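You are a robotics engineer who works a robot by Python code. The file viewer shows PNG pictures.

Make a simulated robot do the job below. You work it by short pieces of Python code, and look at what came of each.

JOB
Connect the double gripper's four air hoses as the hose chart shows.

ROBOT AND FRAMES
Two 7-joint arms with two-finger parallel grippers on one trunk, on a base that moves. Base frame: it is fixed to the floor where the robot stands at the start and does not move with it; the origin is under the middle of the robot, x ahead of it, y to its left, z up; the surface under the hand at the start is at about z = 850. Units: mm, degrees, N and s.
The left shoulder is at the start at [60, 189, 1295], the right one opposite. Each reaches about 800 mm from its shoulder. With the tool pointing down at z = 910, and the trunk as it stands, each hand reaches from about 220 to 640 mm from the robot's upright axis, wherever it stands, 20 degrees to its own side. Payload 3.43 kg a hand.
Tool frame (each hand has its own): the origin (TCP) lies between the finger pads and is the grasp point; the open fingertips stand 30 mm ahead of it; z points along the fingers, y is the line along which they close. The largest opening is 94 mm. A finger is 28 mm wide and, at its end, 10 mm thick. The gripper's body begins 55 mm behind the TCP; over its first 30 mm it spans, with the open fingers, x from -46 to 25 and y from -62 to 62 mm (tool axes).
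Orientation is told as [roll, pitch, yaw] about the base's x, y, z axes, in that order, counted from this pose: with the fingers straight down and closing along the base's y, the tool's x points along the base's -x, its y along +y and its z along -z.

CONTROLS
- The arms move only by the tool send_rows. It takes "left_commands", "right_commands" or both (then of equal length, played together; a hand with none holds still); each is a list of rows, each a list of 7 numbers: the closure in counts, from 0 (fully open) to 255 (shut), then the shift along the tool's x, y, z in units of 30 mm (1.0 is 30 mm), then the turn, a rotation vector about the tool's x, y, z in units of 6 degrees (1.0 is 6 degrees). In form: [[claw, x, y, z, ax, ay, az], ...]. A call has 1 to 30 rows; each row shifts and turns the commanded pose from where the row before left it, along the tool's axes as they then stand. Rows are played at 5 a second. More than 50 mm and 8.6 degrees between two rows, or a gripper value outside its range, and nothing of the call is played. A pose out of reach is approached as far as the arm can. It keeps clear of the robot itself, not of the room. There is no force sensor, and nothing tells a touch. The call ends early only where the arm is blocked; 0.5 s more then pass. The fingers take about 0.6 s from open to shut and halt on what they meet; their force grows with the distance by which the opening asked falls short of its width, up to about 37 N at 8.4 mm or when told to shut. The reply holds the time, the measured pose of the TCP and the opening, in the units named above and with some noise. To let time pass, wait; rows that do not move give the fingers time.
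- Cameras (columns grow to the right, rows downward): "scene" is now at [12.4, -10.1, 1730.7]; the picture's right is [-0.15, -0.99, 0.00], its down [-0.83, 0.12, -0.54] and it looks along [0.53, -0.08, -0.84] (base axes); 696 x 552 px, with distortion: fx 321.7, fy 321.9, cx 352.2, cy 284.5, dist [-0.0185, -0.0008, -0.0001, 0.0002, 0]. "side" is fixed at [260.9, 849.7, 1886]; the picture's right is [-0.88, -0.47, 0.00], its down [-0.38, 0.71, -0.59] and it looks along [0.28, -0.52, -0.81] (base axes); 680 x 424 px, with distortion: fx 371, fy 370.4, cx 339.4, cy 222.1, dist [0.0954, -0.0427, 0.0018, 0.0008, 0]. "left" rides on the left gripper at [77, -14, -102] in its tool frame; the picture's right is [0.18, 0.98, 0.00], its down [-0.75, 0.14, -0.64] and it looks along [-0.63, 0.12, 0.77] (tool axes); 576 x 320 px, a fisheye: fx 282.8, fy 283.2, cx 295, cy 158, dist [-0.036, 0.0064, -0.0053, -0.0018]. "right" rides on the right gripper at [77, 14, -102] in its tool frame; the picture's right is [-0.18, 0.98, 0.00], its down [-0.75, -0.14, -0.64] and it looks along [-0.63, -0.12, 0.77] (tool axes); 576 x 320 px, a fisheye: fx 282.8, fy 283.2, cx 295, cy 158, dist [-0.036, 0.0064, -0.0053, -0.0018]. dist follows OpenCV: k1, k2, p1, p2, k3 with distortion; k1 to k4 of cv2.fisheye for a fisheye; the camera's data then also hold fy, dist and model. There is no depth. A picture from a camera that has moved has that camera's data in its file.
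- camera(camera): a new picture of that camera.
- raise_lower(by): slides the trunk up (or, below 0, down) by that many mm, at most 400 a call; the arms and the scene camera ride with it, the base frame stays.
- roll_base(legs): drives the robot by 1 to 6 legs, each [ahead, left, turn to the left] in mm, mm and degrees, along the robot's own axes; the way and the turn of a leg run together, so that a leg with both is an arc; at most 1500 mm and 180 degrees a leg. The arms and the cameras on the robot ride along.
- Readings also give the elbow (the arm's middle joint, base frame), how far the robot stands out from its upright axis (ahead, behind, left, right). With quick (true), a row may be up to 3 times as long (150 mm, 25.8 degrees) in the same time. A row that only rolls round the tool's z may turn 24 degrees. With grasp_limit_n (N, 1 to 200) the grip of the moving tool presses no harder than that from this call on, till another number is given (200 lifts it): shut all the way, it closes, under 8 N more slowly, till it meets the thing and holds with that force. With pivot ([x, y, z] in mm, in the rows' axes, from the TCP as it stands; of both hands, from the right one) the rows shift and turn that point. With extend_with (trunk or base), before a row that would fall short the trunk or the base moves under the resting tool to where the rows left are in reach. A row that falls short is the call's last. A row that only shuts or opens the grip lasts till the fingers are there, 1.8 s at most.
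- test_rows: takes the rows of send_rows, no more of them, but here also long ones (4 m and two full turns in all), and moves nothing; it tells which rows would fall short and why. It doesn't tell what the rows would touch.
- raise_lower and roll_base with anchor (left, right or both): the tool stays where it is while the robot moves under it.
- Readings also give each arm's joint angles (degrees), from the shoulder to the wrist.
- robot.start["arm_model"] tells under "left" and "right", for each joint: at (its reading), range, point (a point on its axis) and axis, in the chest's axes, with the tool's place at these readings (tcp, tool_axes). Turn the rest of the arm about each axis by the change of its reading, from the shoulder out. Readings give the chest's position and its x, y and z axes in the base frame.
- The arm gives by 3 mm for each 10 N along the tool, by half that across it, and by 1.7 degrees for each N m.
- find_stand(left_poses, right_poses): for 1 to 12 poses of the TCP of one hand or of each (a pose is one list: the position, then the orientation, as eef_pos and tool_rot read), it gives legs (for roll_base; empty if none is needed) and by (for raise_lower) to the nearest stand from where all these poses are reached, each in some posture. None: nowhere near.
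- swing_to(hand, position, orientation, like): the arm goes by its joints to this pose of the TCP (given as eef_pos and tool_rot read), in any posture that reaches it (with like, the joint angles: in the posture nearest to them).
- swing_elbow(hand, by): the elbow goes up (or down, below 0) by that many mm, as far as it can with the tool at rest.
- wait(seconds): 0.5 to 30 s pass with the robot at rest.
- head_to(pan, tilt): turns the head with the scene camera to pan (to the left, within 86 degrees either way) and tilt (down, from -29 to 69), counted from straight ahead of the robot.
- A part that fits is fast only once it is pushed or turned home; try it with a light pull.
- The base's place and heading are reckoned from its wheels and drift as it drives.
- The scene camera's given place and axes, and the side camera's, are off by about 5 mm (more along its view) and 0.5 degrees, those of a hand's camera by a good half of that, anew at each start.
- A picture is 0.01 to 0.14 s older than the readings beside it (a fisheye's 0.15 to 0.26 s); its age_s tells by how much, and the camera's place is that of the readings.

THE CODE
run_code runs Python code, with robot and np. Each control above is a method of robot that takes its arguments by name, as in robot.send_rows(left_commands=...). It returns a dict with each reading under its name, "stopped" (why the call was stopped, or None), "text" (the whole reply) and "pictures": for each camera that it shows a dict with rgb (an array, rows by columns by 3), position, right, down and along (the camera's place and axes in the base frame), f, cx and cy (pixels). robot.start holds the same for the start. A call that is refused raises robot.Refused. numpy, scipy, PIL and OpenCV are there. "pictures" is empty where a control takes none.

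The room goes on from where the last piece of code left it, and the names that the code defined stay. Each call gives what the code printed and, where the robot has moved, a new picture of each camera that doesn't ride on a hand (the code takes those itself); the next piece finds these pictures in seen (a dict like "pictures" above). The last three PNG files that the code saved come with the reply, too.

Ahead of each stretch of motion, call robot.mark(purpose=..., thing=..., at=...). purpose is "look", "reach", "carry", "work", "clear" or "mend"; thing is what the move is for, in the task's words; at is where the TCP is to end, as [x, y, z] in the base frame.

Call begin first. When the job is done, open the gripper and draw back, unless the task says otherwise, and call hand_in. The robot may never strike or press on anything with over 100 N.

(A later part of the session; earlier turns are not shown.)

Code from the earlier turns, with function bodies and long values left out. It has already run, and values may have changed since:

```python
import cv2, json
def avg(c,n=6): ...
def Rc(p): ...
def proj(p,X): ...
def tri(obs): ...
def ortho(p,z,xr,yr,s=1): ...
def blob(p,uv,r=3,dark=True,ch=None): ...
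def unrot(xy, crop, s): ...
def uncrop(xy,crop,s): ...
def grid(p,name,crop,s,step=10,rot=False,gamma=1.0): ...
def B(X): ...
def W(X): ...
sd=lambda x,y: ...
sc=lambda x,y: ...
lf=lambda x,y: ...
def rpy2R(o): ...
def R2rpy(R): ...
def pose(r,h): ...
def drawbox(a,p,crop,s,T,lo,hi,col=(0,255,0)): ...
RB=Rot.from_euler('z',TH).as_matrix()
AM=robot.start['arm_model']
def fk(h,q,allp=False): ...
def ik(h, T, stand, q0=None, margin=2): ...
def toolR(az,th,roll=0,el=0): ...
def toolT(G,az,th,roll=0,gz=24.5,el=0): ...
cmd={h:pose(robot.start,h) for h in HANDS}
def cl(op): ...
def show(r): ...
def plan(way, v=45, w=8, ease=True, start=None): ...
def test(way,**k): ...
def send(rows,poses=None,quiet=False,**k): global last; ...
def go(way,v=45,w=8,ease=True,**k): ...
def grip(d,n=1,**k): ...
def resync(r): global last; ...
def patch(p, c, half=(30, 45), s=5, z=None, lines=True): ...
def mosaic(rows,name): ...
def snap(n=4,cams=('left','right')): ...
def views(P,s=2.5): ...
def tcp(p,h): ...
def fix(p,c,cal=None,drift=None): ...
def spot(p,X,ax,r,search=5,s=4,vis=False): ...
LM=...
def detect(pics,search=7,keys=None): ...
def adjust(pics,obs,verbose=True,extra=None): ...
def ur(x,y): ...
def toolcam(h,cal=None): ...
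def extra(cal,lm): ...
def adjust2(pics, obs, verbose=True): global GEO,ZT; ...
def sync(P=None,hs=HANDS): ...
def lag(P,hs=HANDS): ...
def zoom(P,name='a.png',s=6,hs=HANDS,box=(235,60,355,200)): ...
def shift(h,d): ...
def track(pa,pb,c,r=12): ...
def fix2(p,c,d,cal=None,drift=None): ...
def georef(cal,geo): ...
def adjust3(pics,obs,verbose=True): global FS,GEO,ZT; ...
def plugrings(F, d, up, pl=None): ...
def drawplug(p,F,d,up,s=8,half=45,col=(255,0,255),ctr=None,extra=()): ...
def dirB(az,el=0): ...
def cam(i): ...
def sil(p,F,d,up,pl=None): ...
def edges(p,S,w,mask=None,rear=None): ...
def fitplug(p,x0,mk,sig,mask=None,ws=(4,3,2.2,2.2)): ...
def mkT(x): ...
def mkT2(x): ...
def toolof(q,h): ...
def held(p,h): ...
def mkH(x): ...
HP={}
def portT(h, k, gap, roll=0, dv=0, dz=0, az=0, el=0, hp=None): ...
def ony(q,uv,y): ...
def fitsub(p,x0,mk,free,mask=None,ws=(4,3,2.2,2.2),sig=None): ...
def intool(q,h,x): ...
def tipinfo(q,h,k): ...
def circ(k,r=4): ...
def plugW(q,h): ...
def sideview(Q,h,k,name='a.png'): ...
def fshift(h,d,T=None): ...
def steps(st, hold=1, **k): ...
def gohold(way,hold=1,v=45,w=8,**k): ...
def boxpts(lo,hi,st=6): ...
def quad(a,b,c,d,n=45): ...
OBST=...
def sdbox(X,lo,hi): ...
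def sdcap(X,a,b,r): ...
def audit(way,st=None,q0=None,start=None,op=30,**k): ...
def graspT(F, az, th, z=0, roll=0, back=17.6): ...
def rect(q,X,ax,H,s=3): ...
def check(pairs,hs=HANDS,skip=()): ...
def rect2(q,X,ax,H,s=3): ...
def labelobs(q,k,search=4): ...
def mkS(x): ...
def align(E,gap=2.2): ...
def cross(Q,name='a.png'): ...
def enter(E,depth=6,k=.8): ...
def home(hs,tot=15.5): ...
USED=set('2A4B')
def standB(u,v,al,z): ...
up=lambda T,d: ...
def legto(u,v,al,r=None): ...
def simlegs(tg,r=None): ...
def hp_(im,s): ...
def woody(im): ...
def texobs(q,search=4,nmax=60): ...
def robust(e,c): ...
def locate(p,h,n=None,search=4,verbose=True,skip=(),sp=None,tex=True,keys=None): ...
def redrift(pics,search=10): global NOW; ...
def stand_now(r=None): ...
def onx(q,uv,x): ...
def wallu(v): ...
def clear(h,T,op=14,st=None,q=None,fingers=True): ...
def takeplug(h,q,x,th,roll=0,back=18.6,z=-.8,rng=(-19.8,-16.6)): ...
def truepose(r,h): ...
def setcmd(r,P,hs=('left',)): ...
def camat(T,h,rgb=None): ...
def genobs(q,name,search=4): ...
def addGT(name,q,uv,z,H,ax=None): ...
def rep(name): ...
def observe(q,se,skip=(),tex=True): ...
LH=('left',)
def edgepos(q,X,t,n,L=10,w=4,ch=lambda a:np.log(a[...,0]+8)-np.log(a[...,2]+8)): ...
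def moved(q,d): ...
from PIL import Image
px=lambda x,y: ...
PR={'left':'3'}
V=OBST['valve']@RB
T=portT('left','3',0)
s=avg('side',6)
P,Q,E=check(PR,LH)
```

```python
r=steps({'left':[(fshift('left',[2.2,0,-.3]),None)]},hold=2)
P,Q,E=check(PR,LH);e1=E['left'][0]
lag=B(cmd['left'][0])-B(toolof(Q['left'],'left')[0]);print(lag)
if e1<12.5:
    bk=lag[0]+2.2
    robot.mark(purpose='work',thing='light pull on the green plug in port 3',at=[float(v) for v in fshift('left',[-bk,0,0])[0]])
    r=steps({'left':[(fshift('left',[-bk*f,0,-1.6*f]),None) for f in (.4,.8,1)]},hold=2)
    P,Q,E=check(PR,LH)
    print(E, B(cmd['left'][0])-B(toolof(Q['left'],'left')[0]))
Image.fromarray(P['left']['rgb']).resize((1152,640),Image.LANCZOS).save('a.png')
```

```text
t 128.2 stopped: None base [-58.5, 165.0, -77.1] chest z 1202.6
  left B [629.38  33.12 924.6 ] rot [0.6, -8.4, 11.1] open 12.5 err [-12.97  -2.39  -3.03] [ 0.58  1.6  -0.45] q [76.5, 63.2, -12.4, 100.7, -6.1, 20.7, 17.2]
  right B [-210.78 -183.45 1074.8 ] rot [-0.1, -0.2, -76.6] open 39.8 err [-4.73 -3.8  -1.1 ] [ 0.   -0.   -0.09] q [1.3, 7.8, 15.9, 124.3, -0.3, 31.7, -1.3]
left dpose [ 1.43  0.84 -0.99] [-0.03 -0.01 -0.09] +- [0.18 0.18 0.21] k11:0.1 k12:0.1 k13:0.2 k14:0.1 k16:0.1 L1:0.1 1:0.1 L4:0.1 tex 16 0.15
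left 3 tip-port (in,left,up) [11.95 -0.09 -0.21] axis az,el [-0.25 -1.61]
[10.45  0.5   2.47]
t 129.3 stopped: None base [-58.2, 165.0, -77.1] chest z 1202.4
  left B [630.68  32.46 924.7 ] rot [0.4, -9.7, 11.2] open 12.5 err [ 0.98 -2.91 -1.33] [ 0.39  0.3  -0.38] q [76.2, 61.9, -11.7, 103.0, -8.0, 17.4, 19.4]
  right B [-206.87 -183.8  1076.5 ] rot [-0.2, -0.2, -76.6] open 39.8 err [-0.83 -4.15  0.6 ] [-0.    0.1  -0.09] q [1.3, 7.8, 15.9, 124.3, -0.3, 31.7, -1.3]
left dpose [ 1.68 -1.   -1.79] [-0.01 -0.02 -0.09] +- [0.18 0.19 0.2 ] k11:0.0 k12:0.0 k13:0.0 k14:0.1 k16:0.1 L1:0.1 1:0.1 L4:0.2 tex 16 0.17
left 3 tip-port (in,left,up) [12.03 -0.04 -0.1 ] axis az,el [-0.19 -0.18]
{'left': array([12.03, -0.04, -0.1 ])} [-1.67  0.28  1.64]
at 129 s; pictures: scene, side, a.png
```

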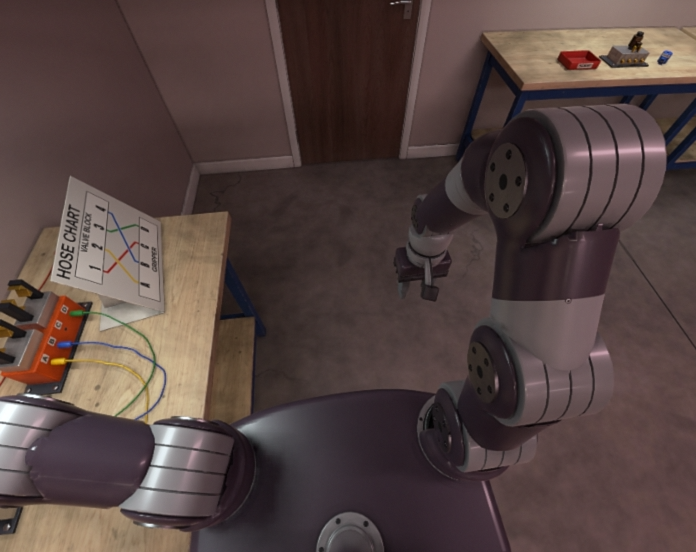

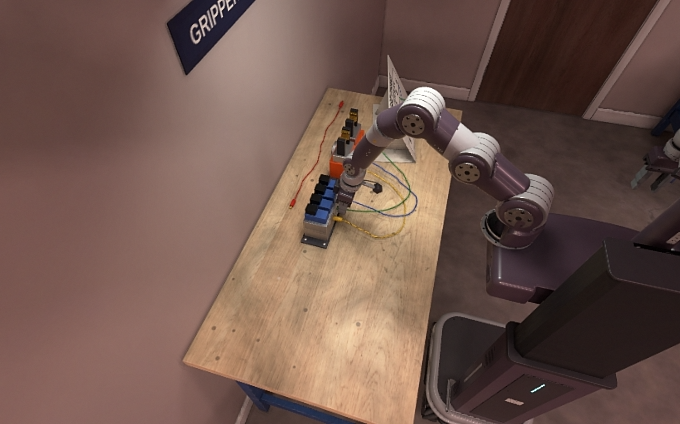

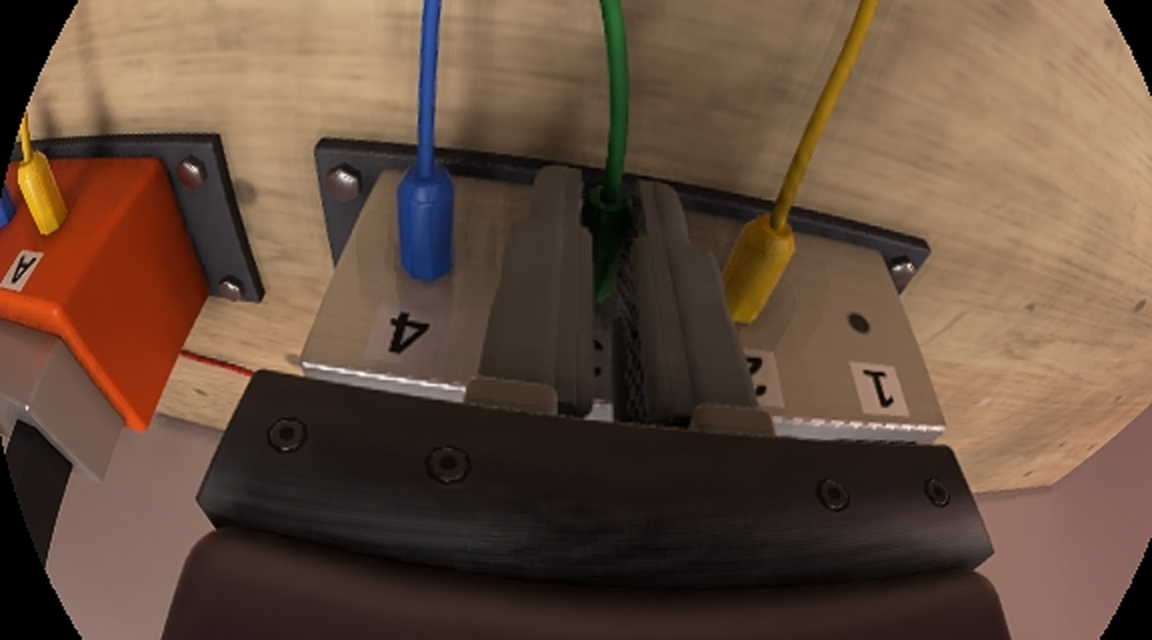

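```python
s=avg('side',8);cs=dict(cam(4));cs['rgb']=s['rgb']
Image.fromarray(patch(cs,(830,-250,856.9),half=(110,380),s=2)).save('a.png')
Image.fromarray(patch(cs,(824,20,856.9),half=(50,70),s=6)).save('b.png')
print(legto(112,198,88))
```

```text
[-21.7, 139.6, 0.0]
at 129 s; pictures: a.png, b.png
```

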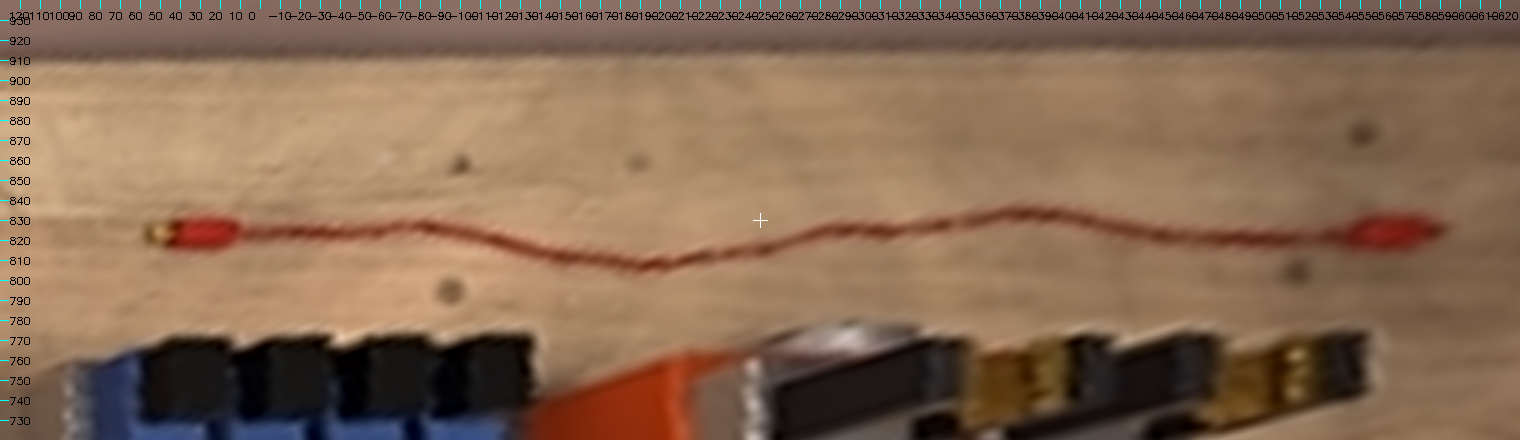

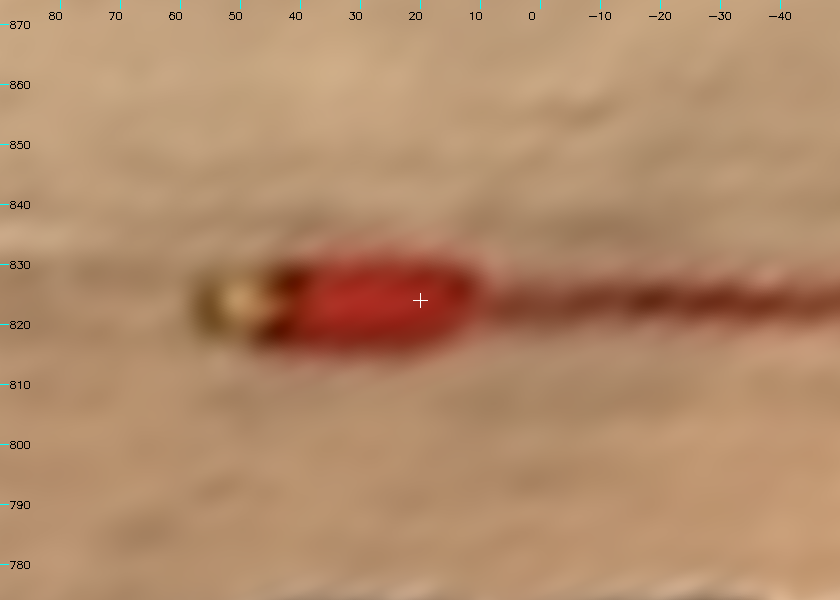

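```python
xr=np.array([823.5,41.,856.9,90.])
T0=fshift('left',[1.6,0,-1.2])
Ta=(T0[0]-T0[1][:,2]*22+W([-3,0,0]),T0[1])
Tb=portT('left','3',34,dz=62,dv=4)
TR=toolT((640,95,1040),72,11,-12)
wayA={'left':[(Ta,None),(Tb,30),(toolT((606,62,1012),34,10,-5),30),(TR,30)]}
e_,qs=audit(wayA,start={'left':T0},op=28)
sG=stand_now();dW=W([112,198,0])-np.array([sG[0],sG[1],0]);print(B(dW))
sF=(sG[0]+dW[0],sG[1]+dW[1],sG[2],sG[3])
for f in (.25,.5,.75,1):
    print(f,clear('left',(TR[0]+f*dW,TR[1]),30,(sG[0]+f*dW[0],sG[1]+f*dW[1],sG[2],sG[3]),qs['left']))
Tgr=graspT(xr[:2],xr[3],11,roll=-5)
wayB={'left':[(toolT((812,75,975),86,11,-8),30),(up(Tgr,[-1,6,55]),30),(up(Tgr,[0,0,25]),30),(Tgr,30)]}
_=audit(wayB,st=sF,q0=qs,start={'left':(TR[0]+dW,TR[1])})
print(AM['left']['range'])
```

```text
left 12 rows {'chart': (249, 'cam', 8), 'valve': (10, 'f-', 0), 'orange': (127, 'housing', 0), 'wall': (240, 'housing', 11)} ik err 0.0 j6 [19. 29.] q end [ 81.  45. -17. 111. -18.  29.  95.]
[138.72  26.87   0.  ]
0.25 {'chart': (266, 'cam'), 'valve': (44, 'f-'), 'orange': (154, 'cam'), 'wall': (206, 'housing')}
0.5 {'chart': (281, 'cam'), 'valve': (36, 'f+'), 'orange': (153, 'cam'), 'wall': (171, 'housing')}
0.75 {'chart': (300, 'cam'), 'valve': (36, 'f+'), 'orange': (157, 'cam'), 'wall': (136, 'housing')}
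1 {'chart': (321, 'cam'), 'valve': (44, 'f+'), 'orange': (164, 'cam'), 'wall': (101, 'housing')}
left 6 rows {'chart': (279, 'forearm', 5), 'valve': (30, 'housing', 5), 'orange': (82, 'cam', 5), 'wall': (48, 'j6', 4)} ik err 0.0 j6 [31. 45.] q end [ 69.  83. -16.  70. -18.  44. 122.]
[[-129.0, 129.0], [-18.0, 155.0], [-26.0, 95.0], [2.0, 147.0], [-164.0, 164.0], [-115.0, 55.0], [-172.0, 172.0]]
at 129 s; pictures: none, as the robot has not moved
```

```python
robot.mark(purpose='clear',thing='green plug in port 3',at=[float(v) for v in Tb[0]])
r=steps({'left':[(T0,None),(T0,28)]},hold=1,quiet=True)
r=go({'left':[(Ta,None),(Tb,30)]},v=32,quiet=True)
USED.add('3')
P=snap(cams=LH);p3=P['left']
robot.mark(purpose='reach',thing='red hose, left plug',at=[float(v) for v in Tgr[0]])
r=go({'left':wayA['left'][2:]})
r=robot.roll_base(legs=[legto(112,198,88)]);last=r;print(r['stopped']);show(r)
P=snap(cams=LH)
redrift([(P['left'],'left'),(avg('scene',3),'scene')],6)
q,d=locate(P['left'],'left');print(B(toolof(q,'left')[0]),B(truepose(r,'left')[0]),B(np.r_[stand_now()[:2],0]))
Image.fromarray(P['left']['rgb']).resize((1152,640),Image.LANCZOS).save('a.png')
Image.fromarray(p3['rgb']).resize((1152,640),Image.LANCZOS).save('b.png')
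```

```text
t 134.8 stopped: None base [-58.4, 165.0, -77.1] chest z 1202.4
  left B [ 635.43   89.91 1061.3 ] rot [-12.1, -10.9, 84.9] open 30.0 err [ 1.63 -2.19 -2.22] [ 0.17  0.07 -0.39] q [80.5, 42.6, -13.1, 109.5, -18.2, 28.4, 95.2]
  right B [-206.09 -183.96 1075.9 ] rot [-0.2, -0.2, -76.6] open 39.8 err [-0.04 -4.31  0.  ] [-0.    0.1  -0.09] q [1.4, 7.8, 15.9, 124.3, -0.2, 31.7, -1.4]
None
t 136.7 stopped: None base [75.6, 219.6, -77.0] chest z 1202.9
  left B [ 773.87  116.07 1060.8 ] rot [-12.0, -10.9, 84.9] open 30.0 err [140.07  23.97  -2.72] [ 0.2   0.17 -0.37] q [80.5, 42.5, -13.1, 109.7, -18.3, 28.3, 95.4]
  right B [ -67.69 -157.48 1076.5 ] rot [-0.2, -0.2, -76.7] open 39.8 err [138.35  22.17   0.6 ] [-0.    0.1  -0.19] q [1.4, 7.8, 15.9, 124.3, -0.2, 31.7, -1.5]
drift [1.04 0.73 0.18] [20, 9] [[ 0.16 -0.93 -1.16 -0.03 -0.02  0.02]
 [-0.15  0.95 -0.32  0.1   0.02  0.07]]
left dpose [-0.02 -0.95 -1.14] [-0.03 -0.02  0.02] +- [0.43 0.46 0.55] k5:0.1 k6:0.1 k16:0.1 tex 16 0.16
[ 777.57  117.67 1060.97] [ 774.65  119.09 1060.8 ] [116.63 202.03   0.  ]
at 137 s; pictures: scene, side, a.png, b.png
```

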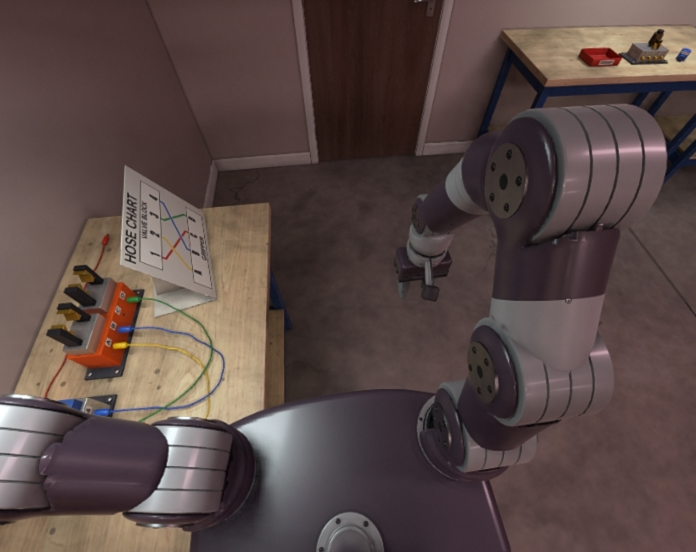

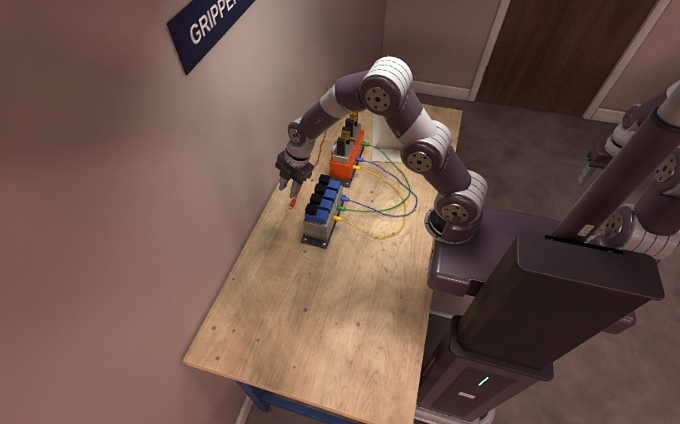

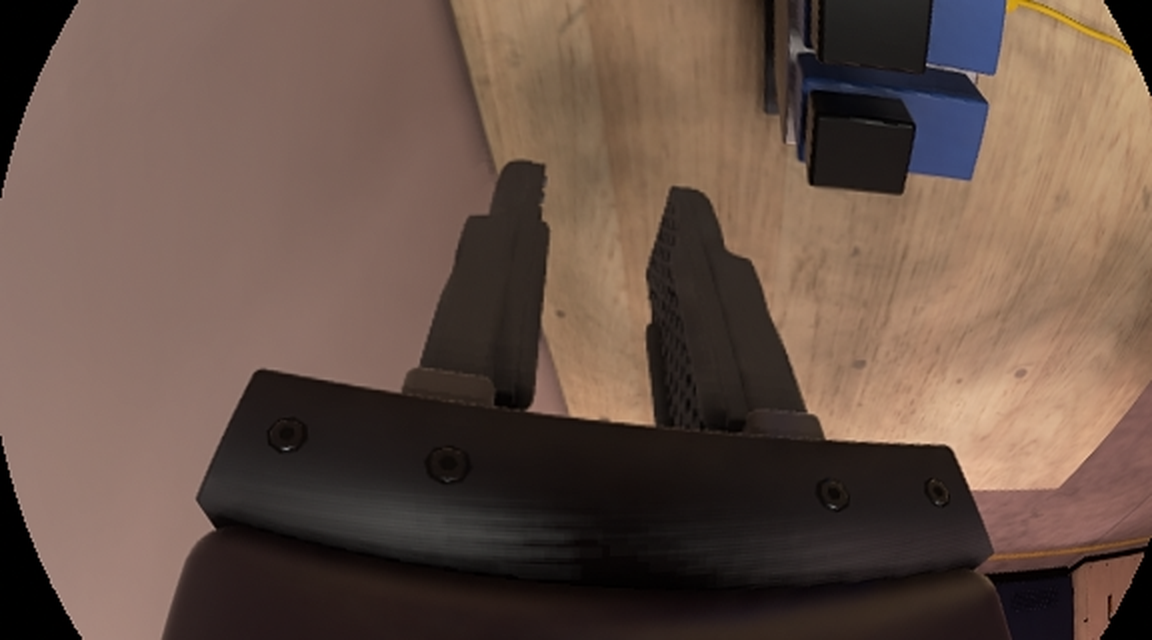

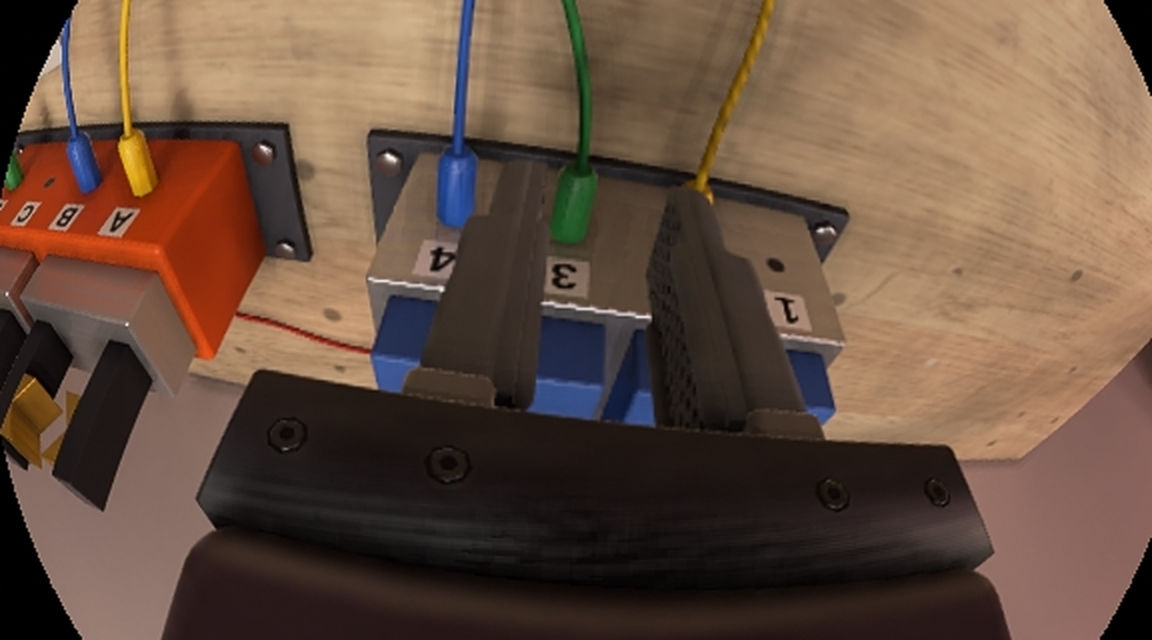

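```python
cmd['left']=toolof(q,'left')
wayB={'left':[(toolT((812,72,975),86,11,-8),30),(up(Tgr,[-1,6,58]),30),(up(Tgr,[0,0,26]),30)]}
_=audit(wayB,v=36);test(wayB,v=36)
rows,_p=plan(wayB,36);tr=robot.test_rows(left_commands=rows['left'])
if 'every row is in reach' in tr['text']:
    r=gohold(wayB,hold=2,v=36)
    P=snap(cams=LH);q,d=locate(P['left'],'left')
    x,n,e=fitsub(q,xr,mkT,[0,1,3],ws=(8,6,4,3,2.2,2.2));print(x,n,e,intool(q,'left',x))
    Image.fromarray(P['left']['rgb']).resize((1152,640),Image.LANCZOS).save('a.png')
    Image.fromarray(drawplug(q,*mkT(x))).save('b.png')
```

```text
left 7 rows {'chart': (286, 'forearm', 6), 'valve': (34, 'housing', 6), 'orange': (92, 'cam', 6), 'wall': (48, 'j6', 5)} ik err 0.0 j6 [30. 45.] q end [ 69.  77. -13.  72. -17.  44. 122.]
7 rows; every row is in reach
t 139.3 stopped: None base [75.5, 219.5, -77.0] chest z 1202.9
  left B [820.06  16.22 908.8 ] rot [-5.0, -11.1, 101.9] open 30.0 err [-1.28 -2.36  1.19] [ 0.14  0.09 -0.05] q [69.1, 75.3, -11.6, 72.9, -17.6, 43.8, 122.1]
  right B [ -67.69 -157.99 1076.3 ] rot [-0.2, -0.2, -76.7] open 39.8 err [138.36  21.66   0.4 ] [-0.    0.1  -0.19] q [1.4, 7.8, 15.9, 124.3, -0.2, 31.7, -1.5]
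left no landmarks
[823.66  42.6  856.9   90.59] 65 0.20786187855295934 [-12.32   2.96  56.    11.11   0.43]
at 139 s; pictures: scene, side, a.png, b.png
```

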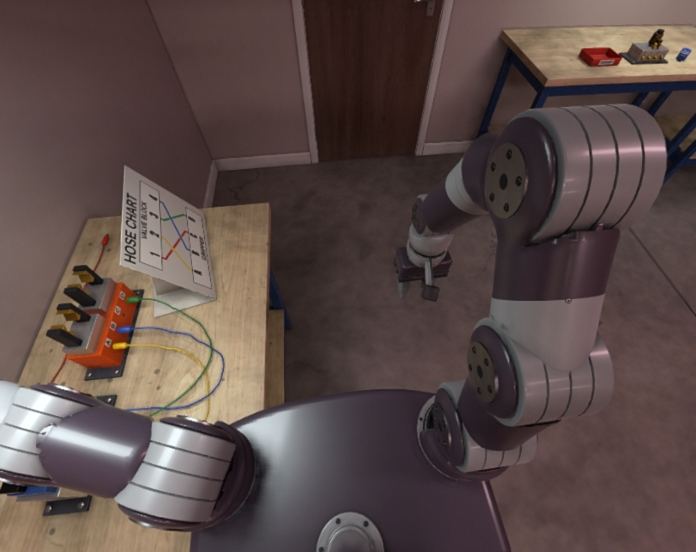

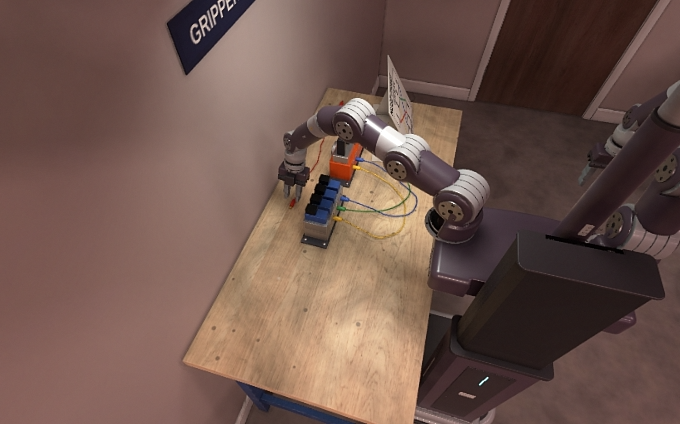

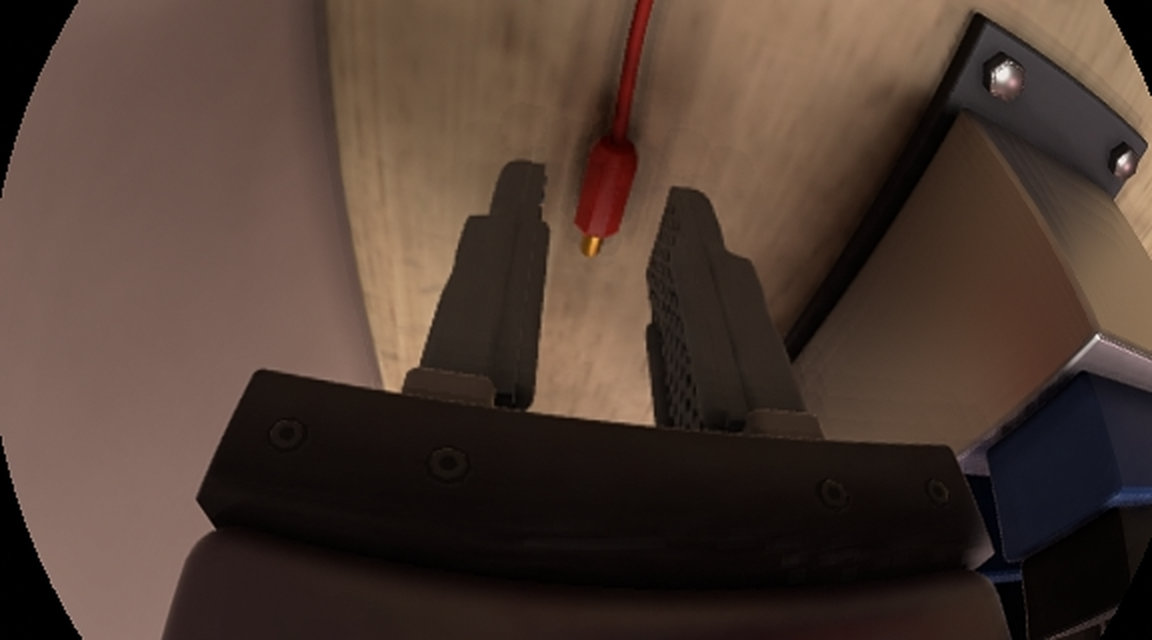

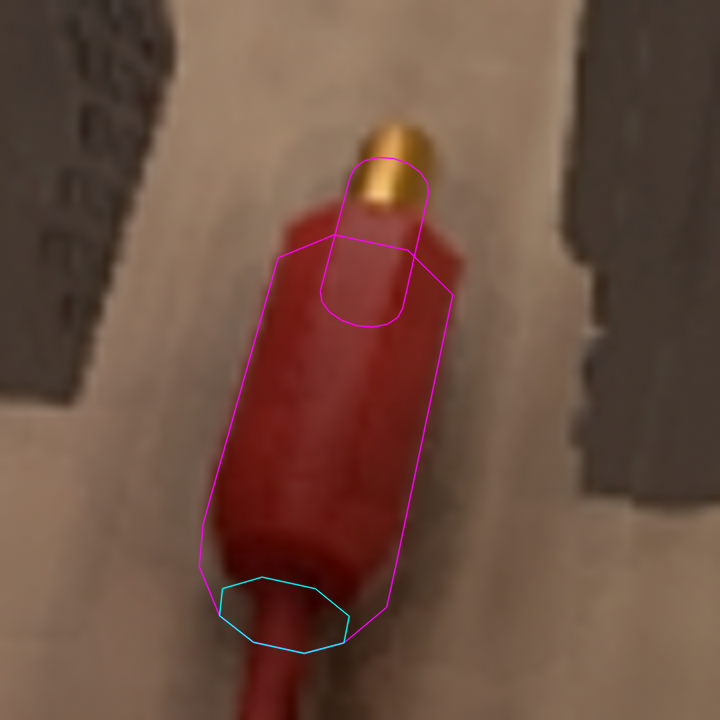

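```python
for v0 in (44,46,48):
    x,n,e=fitsub(q,[823.6,v0,856.9,90.5],mkT,[0,1,3],ws=(6,4,3,2.2,2.2));print(x,n,e,intool(q,'left',x))
Image.fromarray(drawplug(q,*mkT(x))).save('b.png')
print({k:B(v).round(1).tolist() for k,v in LM.items()})
a=cv2.resize(P['left']['rgb'],None,fx=2,fy=2,interpolation=cv2.INTER_CUBIC)
for k,X in LM.items():
    uv=proj(q,X)[0]
    if 0<uv[0]<576 and 0<uv[1]<320:
        c=(int(uv[0]*2+.5),int(uv[1]*2+.5));cv2.circle(a,c,3,(0,255,255),1);cv2.putText(a,k,(c[0]+4,c[1]),0,.4,(0,255,255),1)
Image.fromarray(a).save('a.png')
print(B(toolof(q,'left')[0]),B(truepose(last,'left')[0]),B(cmd['left'][0]))
```

```text
[823.82  46.09 856.9   89.51] 83 0.15095838859809407 [-15.73   2.78  56.69  11.2   -0.64]
[823.84  46.14 856.9   89.43] 84 0.14189221049277376 [-15.79   2.77  56.7   11.21  -0.72]
[823.84  46.15 856.9   89.44] 84 0.14218716556977407 [-15.79   2.77  56.7   11.21  -0.72]
{'k1': [566.4, -110.3, 850.1], 'k2': [555.1, -68.4, 850.1], 'k3': [449.9, 49.5, 850.1], 'k4': [713.6, 203.8, 850.1], 'k5': [641.6, 393.2, 850.1], 'k6': [481.5, 388.9, 850.1], 'k7': [796.5, -101.2, 850.1], 'k8': [859.7, -106.9, 850.1], 'k9': [398.1, -72.1, 850.1], 'k10': [467.9, 123.1, 850.1], 'k11': [870.0, 517.4, 850.1], 'k12': [819.9, 588.1, 850.1], 'k13': [813.3, 508.3, 850.1], 'k14': [736.5, 513.7, 850.1], 'k15': [614.1, 550.9, 850.1], 'k16': [669.5, 276.5, 850.1], '1': [653.5, 123.4, 900.4], '2': [653.9, 79.4, 900.4], '3': [654.4, 35.4, 900.4], '4': [654.9, -8.6, 900.4], 'A': [656.8, -166.6, 900.3], 'B': [657.3, -210.6, 900.2], 'C': [657.8, -254.6, 900.2], 'D': [658.3, -298.6, 900.3]}
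[822.13  19.68 909.52] [821.17  19.39 908.8 ] [821.34  18.58 907.61]
at 139 s; pictures: b.png, a.png
```

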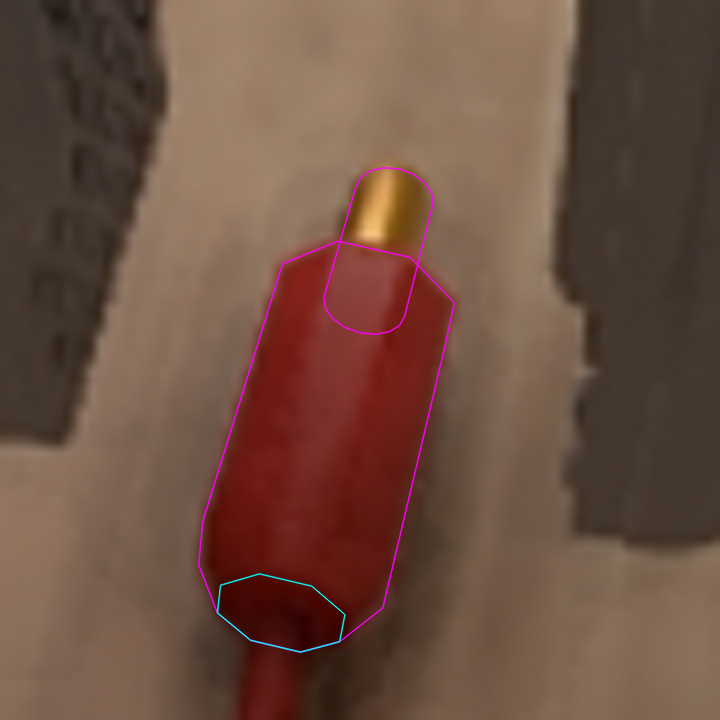

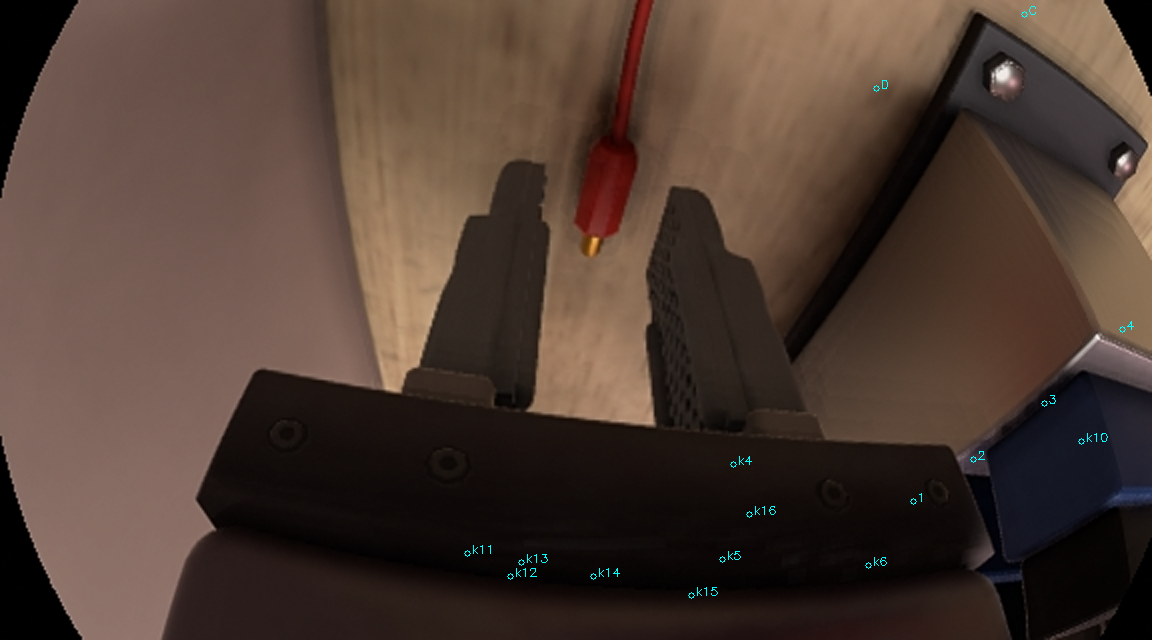

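```python
xr=x.copy();qh=q
cmd['left']=(toolof(q,'left')[0]-np.array([0,0,.7]),toolof(q,'left')[1])
for ro in (0,-2,-5):
    w={'left':[(graspT(xr[:2],xr[3],10,z=-.8,roll=ro,back=18.6),22)]}
    audit(w,v=11,op=22);test(w,v=11)
sG2=(*W([-25,172,0])[:2],-77,1202)
hp=np.array([-18.3,0,27.5,10,0])
for ro in (-10,-15,-20,-25,-30):
    for gap in (0,17.5):
        T=portT('left','C',gap,roll=ro,hp=hp);qq,e=ik('left',T,sG2,[53.1,68.4,4.1,69,75.9,20.3,-29.6])
        print(ro,gap,clear('left',T,28,sG2,qq),round(e,1),qq.round())
```

```text
left 3 rows {'chart': (289, 'forearm', 0), 'valve': (35, 'housing', 0), 'orange': (93, 'cam', 1), 'wall': (29, 'j6', 2)} ik err 0.0 j6 [46. 51.] q end [ 70.  84. -13.  62. -12.  51. 115.]
3 rows; every row is in reach
left 3 rows {'chart': (288, 'forearm', 0), 'valve': (34, 'housing', 0), 'orange': (89, 'cam', 2), 'wall': (36, 'j6', 2)} ik err 0.0 j6 [45. 47.] q end [ 70.  82. -12.  65. -14.  47. 117.]
3 rows; every row is in reach
left 3 rows {'chart': (287, 'forearm', 0), 'valve': (30, 'housing', 2), 'orange': (85, 'cam', 2), 'wall': (47, 'j6', 0)} ik err 0.0 j6 [41. 44.] q end [ 70.  79. -11.  70. -17.  41. 121.]
3 rows; every row is in reach
-10 0 {'chart': (10, 'cam'), 'valve': (164, 'housing'), 'orange': (3, 'f-'), 'wall': (246, 'bump')} 0.0 [50. 74. -3. 57.  2. 38. 38.]
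-10 17.5 {'chart': (12, 'j6'), 'valve': (165, 'housing'), 'orange': (20, 'f-'), 'wall': (263, 'bump')} 0.0 [49. 71. -1. 62.  2. 34. 39.]
-15 0 {'chart': (20, 'cam'), 'valve': (155, 'housing'), 'orange': (3, 'f-'), 'wall': (246, 'bump')} 0.0 [52. 72. -2. 62. 11. 32. 30.]
-15 17.5 {'chart': (24, 'cam'), 'valve': (157, 'housing'), 'orange': (19, 'bump'), 'wall': (263, 'bump')} 0.0 [51. 69. -1. 67. 12. 28. 30.]
-20 0 {'chart': (30, 'cam'), 'valve': (144, 'housing'), 'orange': (3, 'f-'), 'wall': (246, 'bump')} 0.0 [53. 71. -2. 67. 23. 27. 18.]
-20 17.5 {'chart': (34, 'cam'), 'valve': (147, 'housing'), 'orange': (18, 'bump'), 'wall': (263, 'bump')} 0.0 [52. 68. -1. 72. 25. 23. 16.]
-25 0 {'chart': (40, 'cam'), 'valve': (133, 'housing'), 'orange': (0, 'bump'), 'wall': (246, 'bump')} 0.0 [55. 70. -2. 70. 39. 24.  3.]
-25 17.5 {'chart': (40, 'f+'), 'valve': (136, 'housing'), 'orange': (17, 'bump'), 'wall': (263, 'bump')} 0.0 [54. 67. -1. 75. 43. 21. -2.]
-30 0 {'chart': (44, 'f+'), 'valve': (119, 'j6'), 'orange': (0, 'bump'), 'wall': (246, 'bump')} 0.0 [ 57.  69.   0.  72.  56.  23. -15.]
-30 17.5 {'chart': (38, 'f+'), 'valve': (125, 'j6'), 'orange': (17, 'bump'), 'wall': (263, 'bump')} 0.0 [ 56.  66.   3.  76.  63.  21. -21.]
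at 139 s; pictures: scene, side
```

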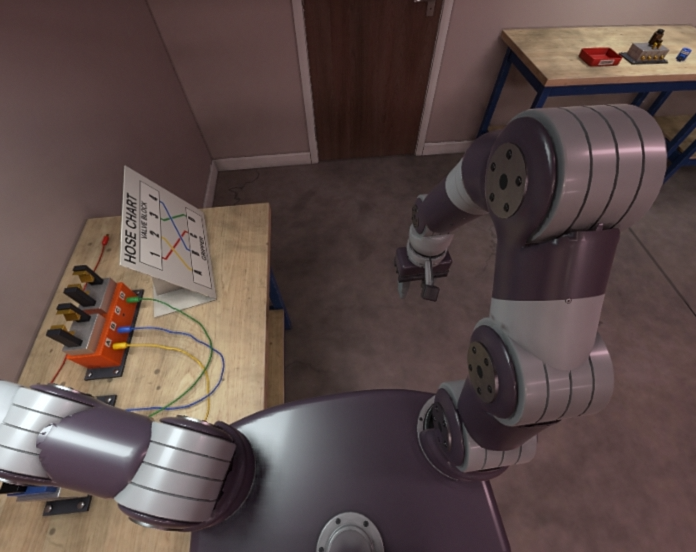

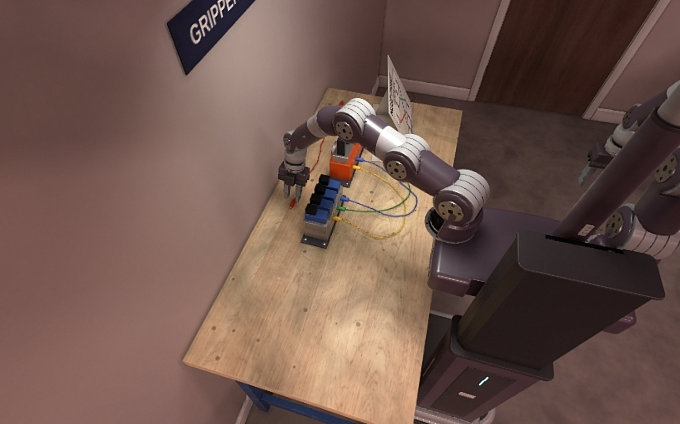

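```python
hp=np.array([-18.3,0,28.6,12,0])
for ro in (-18,-22):
    T=portT('left','C',0,roll=ro,hp=hp);qq,e=ik('left',T,sG2,[53.1,68.4,4.1,69,75.9,20.3,-29.6])
    print(ro,clear('left',T,28,sG2,qq),clear('left',T,28,sG2,qq,fingers=False)['orange'])
xr2=xr+np.array([0,-.6,0,0])
w={'left':[(graspT(xr2[:2],xr2[3],12,z=-.8,roll=0,back=18.6),22)]}
rows,_p=plan(w,11);tr=robot.test_rows(left_commands=rows['left']);print(tr['text'])
if 'every row is in reach' in tr['text']:
    r=gohold(w,v=11,hold=2)
    P=snap(6,cams=LH);q,d=locate(P['left'],'left')
    for v0 in (44,47):
        x,n,e=fitsub(q,[823.8,v0,856.9,89.5],mkT,[0,1,3],ws=(6,4,3,2.2,2.2));print(x,n,e,intool(q,'left',x))
    print(B(toolof(q,'left')[0]),B(truepose(last,'left')[0]),B(cmd['left'][0]))
    Image.fromarray(P['left']['rgb']).resize((1152,640),Image.LANCZOS).save('a.png')
    Image.fromarray(drawplug(q,*mkT(x))).save('b.png')
```

```text
-18 {'chart': (26, 'cam'), 'valve': (149, 'housing'), 'orange': (3, 'f-'), 'wall': (249, 'bump')} (8, 'bump')
-22 {'chart': (34, 'cam'), 'valve': (140, 'housing'), 'orange': (3, 'f-'), 'wall': (249, 'bump')} (4, 'bump')
every row is in reach
t 140.5 stopped: None base [75.5, 219.6, -77.0] chest z 1203.0
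  left B [821.77  18.74 882.2 ] rot [0.2, -11.8, 100.1] open 21.8 err [-1.83 -2.91  1.17] [-0.2  0.2 -0.3] q [69.7, 82.9, -12.4, 62.7, -14.4, 51.3, 116.8]
  right B [ -67.87 -157.85 1076.2 ] rot [-0.2, -0.2, -76.7] open 39.8 err [138.18  21.8    0.3 ] [-0.    0.1  -0.19] q [1.4, 7.8, 15.9, 124.3, -0.2, 31.7, -1.4]
left no landmarks
[823.62  44.55 856.9   90.57] 76 0.26631088238202744 [-17.35   0.75  30.    11.81   1.38]
[823.62  44.56 856.9   90.58] 76 0.2672407628918471 [-17.36   0.75  30.01  11.81   1.38]
[824.05  21.42 882.72] [822.87  21.91 882.2 ] [823.6   21.65 881.03]
at 140 s; pictures: scene, side, a.png, b.png
```

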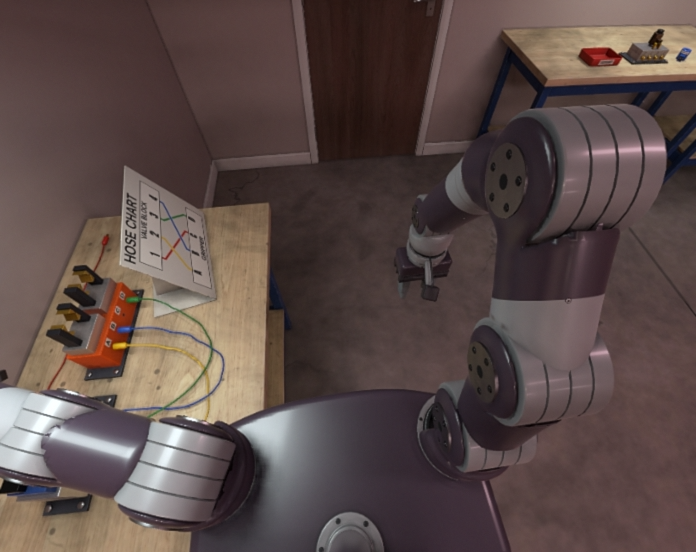

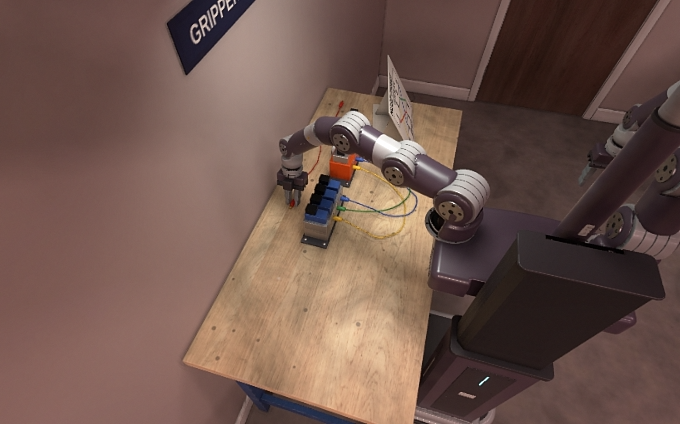

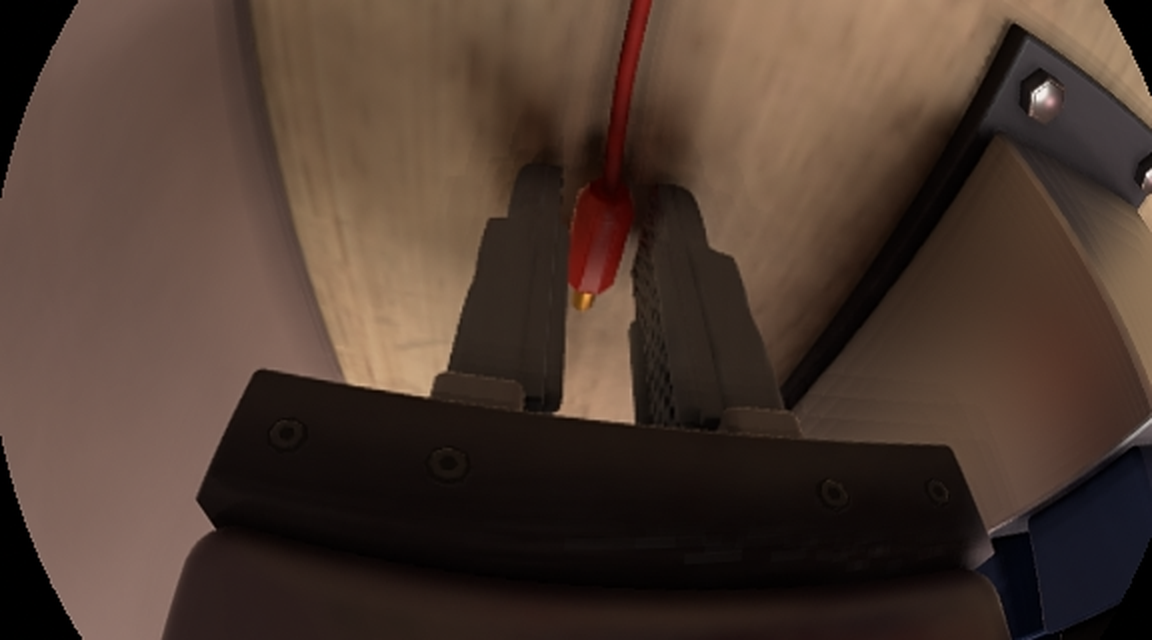

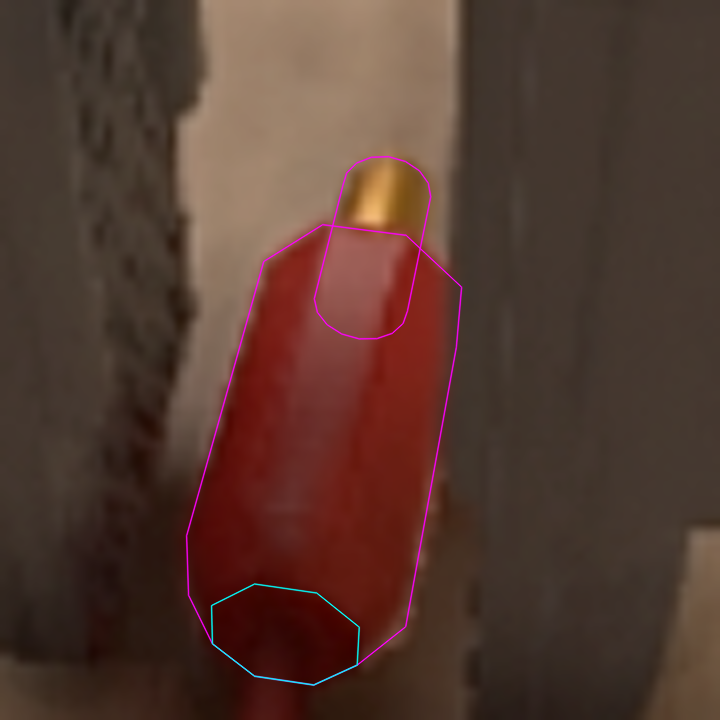

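```python
a=drawplug(q,*mkT(x));hp1=intool(q,'left',x)
r=grip({'left':0},n=2)
P=snap(6,cams=LH);q2,d=locate(P['left'],'left');hp2=intool(q2,'left',x);print(hp1,hp2,B(toolof(q2,'left')[0]),B(truepose(r,'left')[0]))
hp=np.array([-17.1,0,29.2,11.9,0])
ph=held(P['left'],'left')
y,n,e=fitsub(ph,hp,mkH,[0]);print(y,n,e)
mosaic([[a,drawplug(ph,*mkH(hp))]],'a.png')
```

```text
t 141.2 stopped: None base [75.5, 219.5, -77.0] chest z 1202.7
  left B [820.85  18.72 881.8 ] rot [0.1, -11.7, 100.0] open 12.8 err [-2.75 -2.94  0.77] [-0.3   0.1  -0.42] q [69.7, 82.7, -12.3, 63.0, -14.4, 51.1, 116.8]
  right B [ -67.89 -157.95 1076.2 ] rot [-0.2, -0.2, -76.7] open 39.8 err [138.16  21.7    0.3 ] [-0.    0.1  -0.19] q [1.4, 7.8, 15.9, 124.3, -0.2, 31.7, -1.4]
left no landmarks
[-17.36   0.75  30.01  11.81   1.38] [-16.42  -1.43  30.62  11.81   1.31] [821.87  22.23 883.51] [821.95  21.88 881.8 ]
[-17.43   0.    29.2   11.9    0.  ] 34 0.11752248734642888
at 141 s; pictures: scene, side, a.png
```

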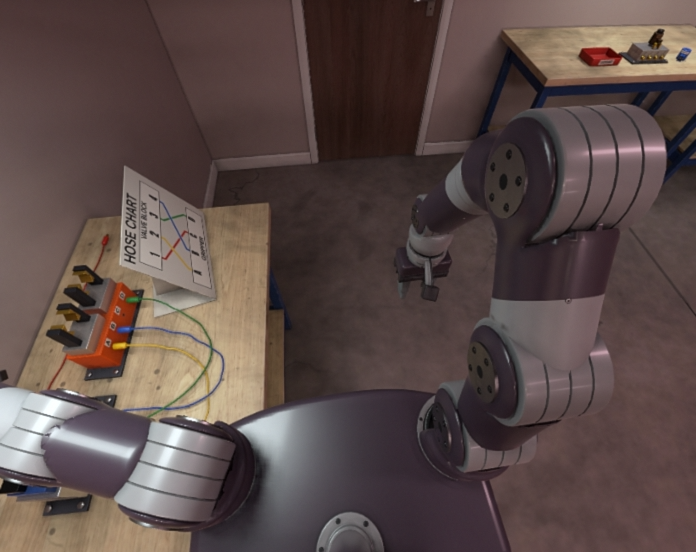

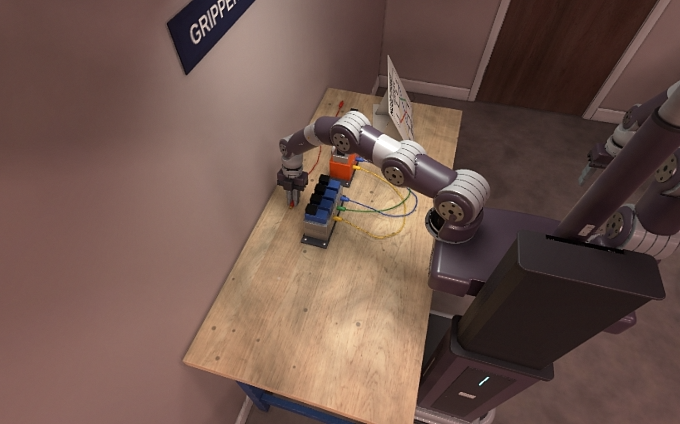

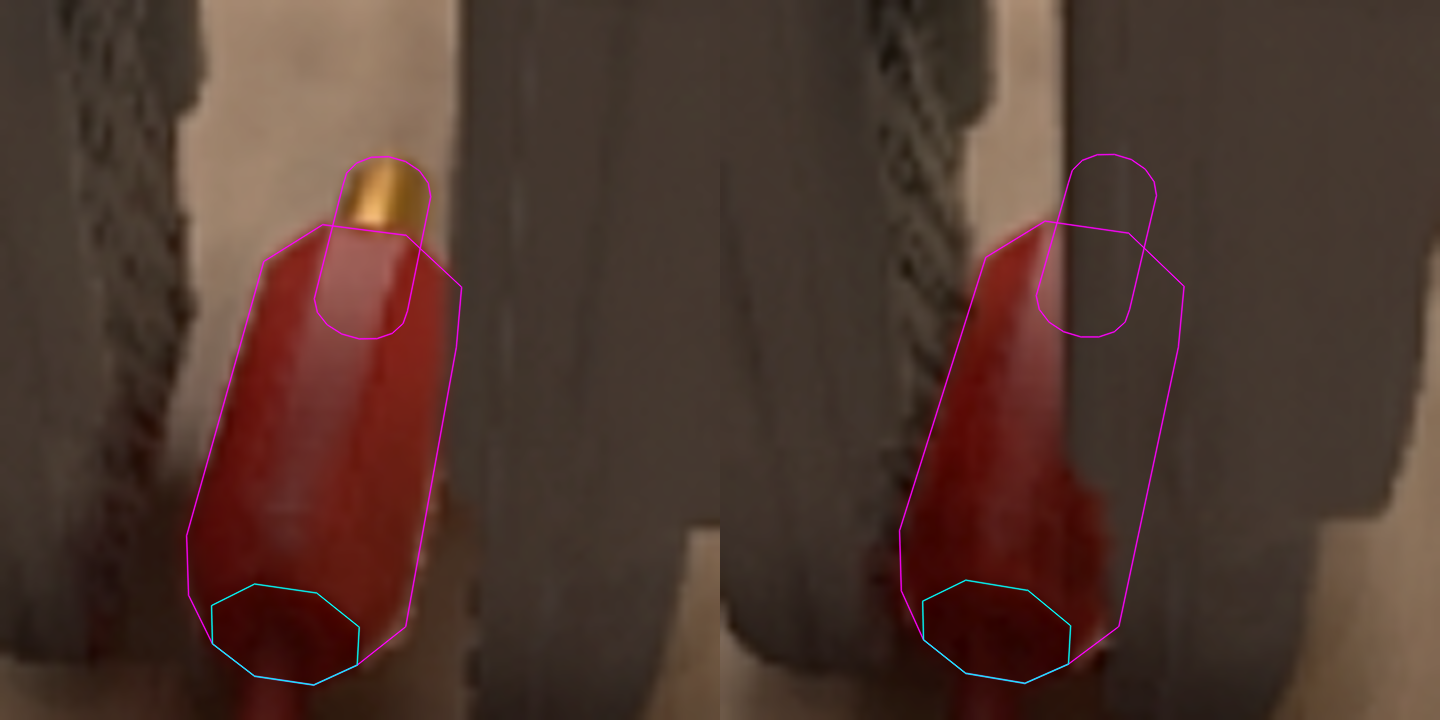

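```python
HP['left']=np.array([-17.25,0,29.1,11.9,0]);HP_red=HP['left'].copy()
cmd['left']=((truepose(r,'left')[0]+cmd['left'][0])/2,cmd['left'][1])
wayL={'left':[(toolT((820,42,892),90,13,-3),None),(toolT((814,140,985),88,19,-8),None),(toolT((806,290,1120),80,32,-6),None),(toolT((798,378,1285),58,47),None),(toolT((762,412,1432),35,65),None)]}
_=audit(wayL,v=38,w=6,op=13);test(wayL,v=38,w=6)
rows,ps=plan(wayL,38,6)
for T in ps['left'][::2]: print(B(T[0]).round(), clear('left',T,13))
```

```text
left 21 rows {'chart': (290, 'forearm', 0), 'valve': (34, 'housing', 0), 'orange': (94, 'cam', 0), 'wall': (36, 'j6', 0)} ik err 0.0 j6 [21. 50.] q end [114.  13. -23. 105. -22.  21.  24.]
21 rows; every row is in reach
[821.  28. 898.] {'valve': (34, 'housing'), 'orange': (94, 'cam'), 'wall': (36, 'j6')}
[815.  66. 951.] {'valve': (35, 'housing'), 'orange': (114, 'cam'), 'wall': (54, 'j6')}
[ 811.  125. 1002.] {'valve': (56, 'housing'), 'orange': (150, 'cam'), 'wall': (61, 'housing')}
[ 808.  184. 1052.] {'valve': (83, 'F+'), 'orange': (200, 'cam'), 'wall': (64, 'housing')}
[ 804.  242. 1102.] {'valve': (146, 'f+'), 'wall': (66, 'housing')}
[ 800.  290. 1158.] {'valve': (193, 'cam'), 'wall': (71, 'housing')}
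[ 797.  330. 1226.] {'valve': (245, 'cam'), 'wall': (78, 'housing')}
[ 790.  360. 1294.] {'wall': (89, 'f-')}
[ 776.  380. 1355.] {'wall': (100, 'f-')}
[ 757.  395. 1412.] {'wall': (117, 'f-')}
[ 744.  399. 1442.] {'wall': (129, 'f-')}
at 141 s; pictures: scene, side
```

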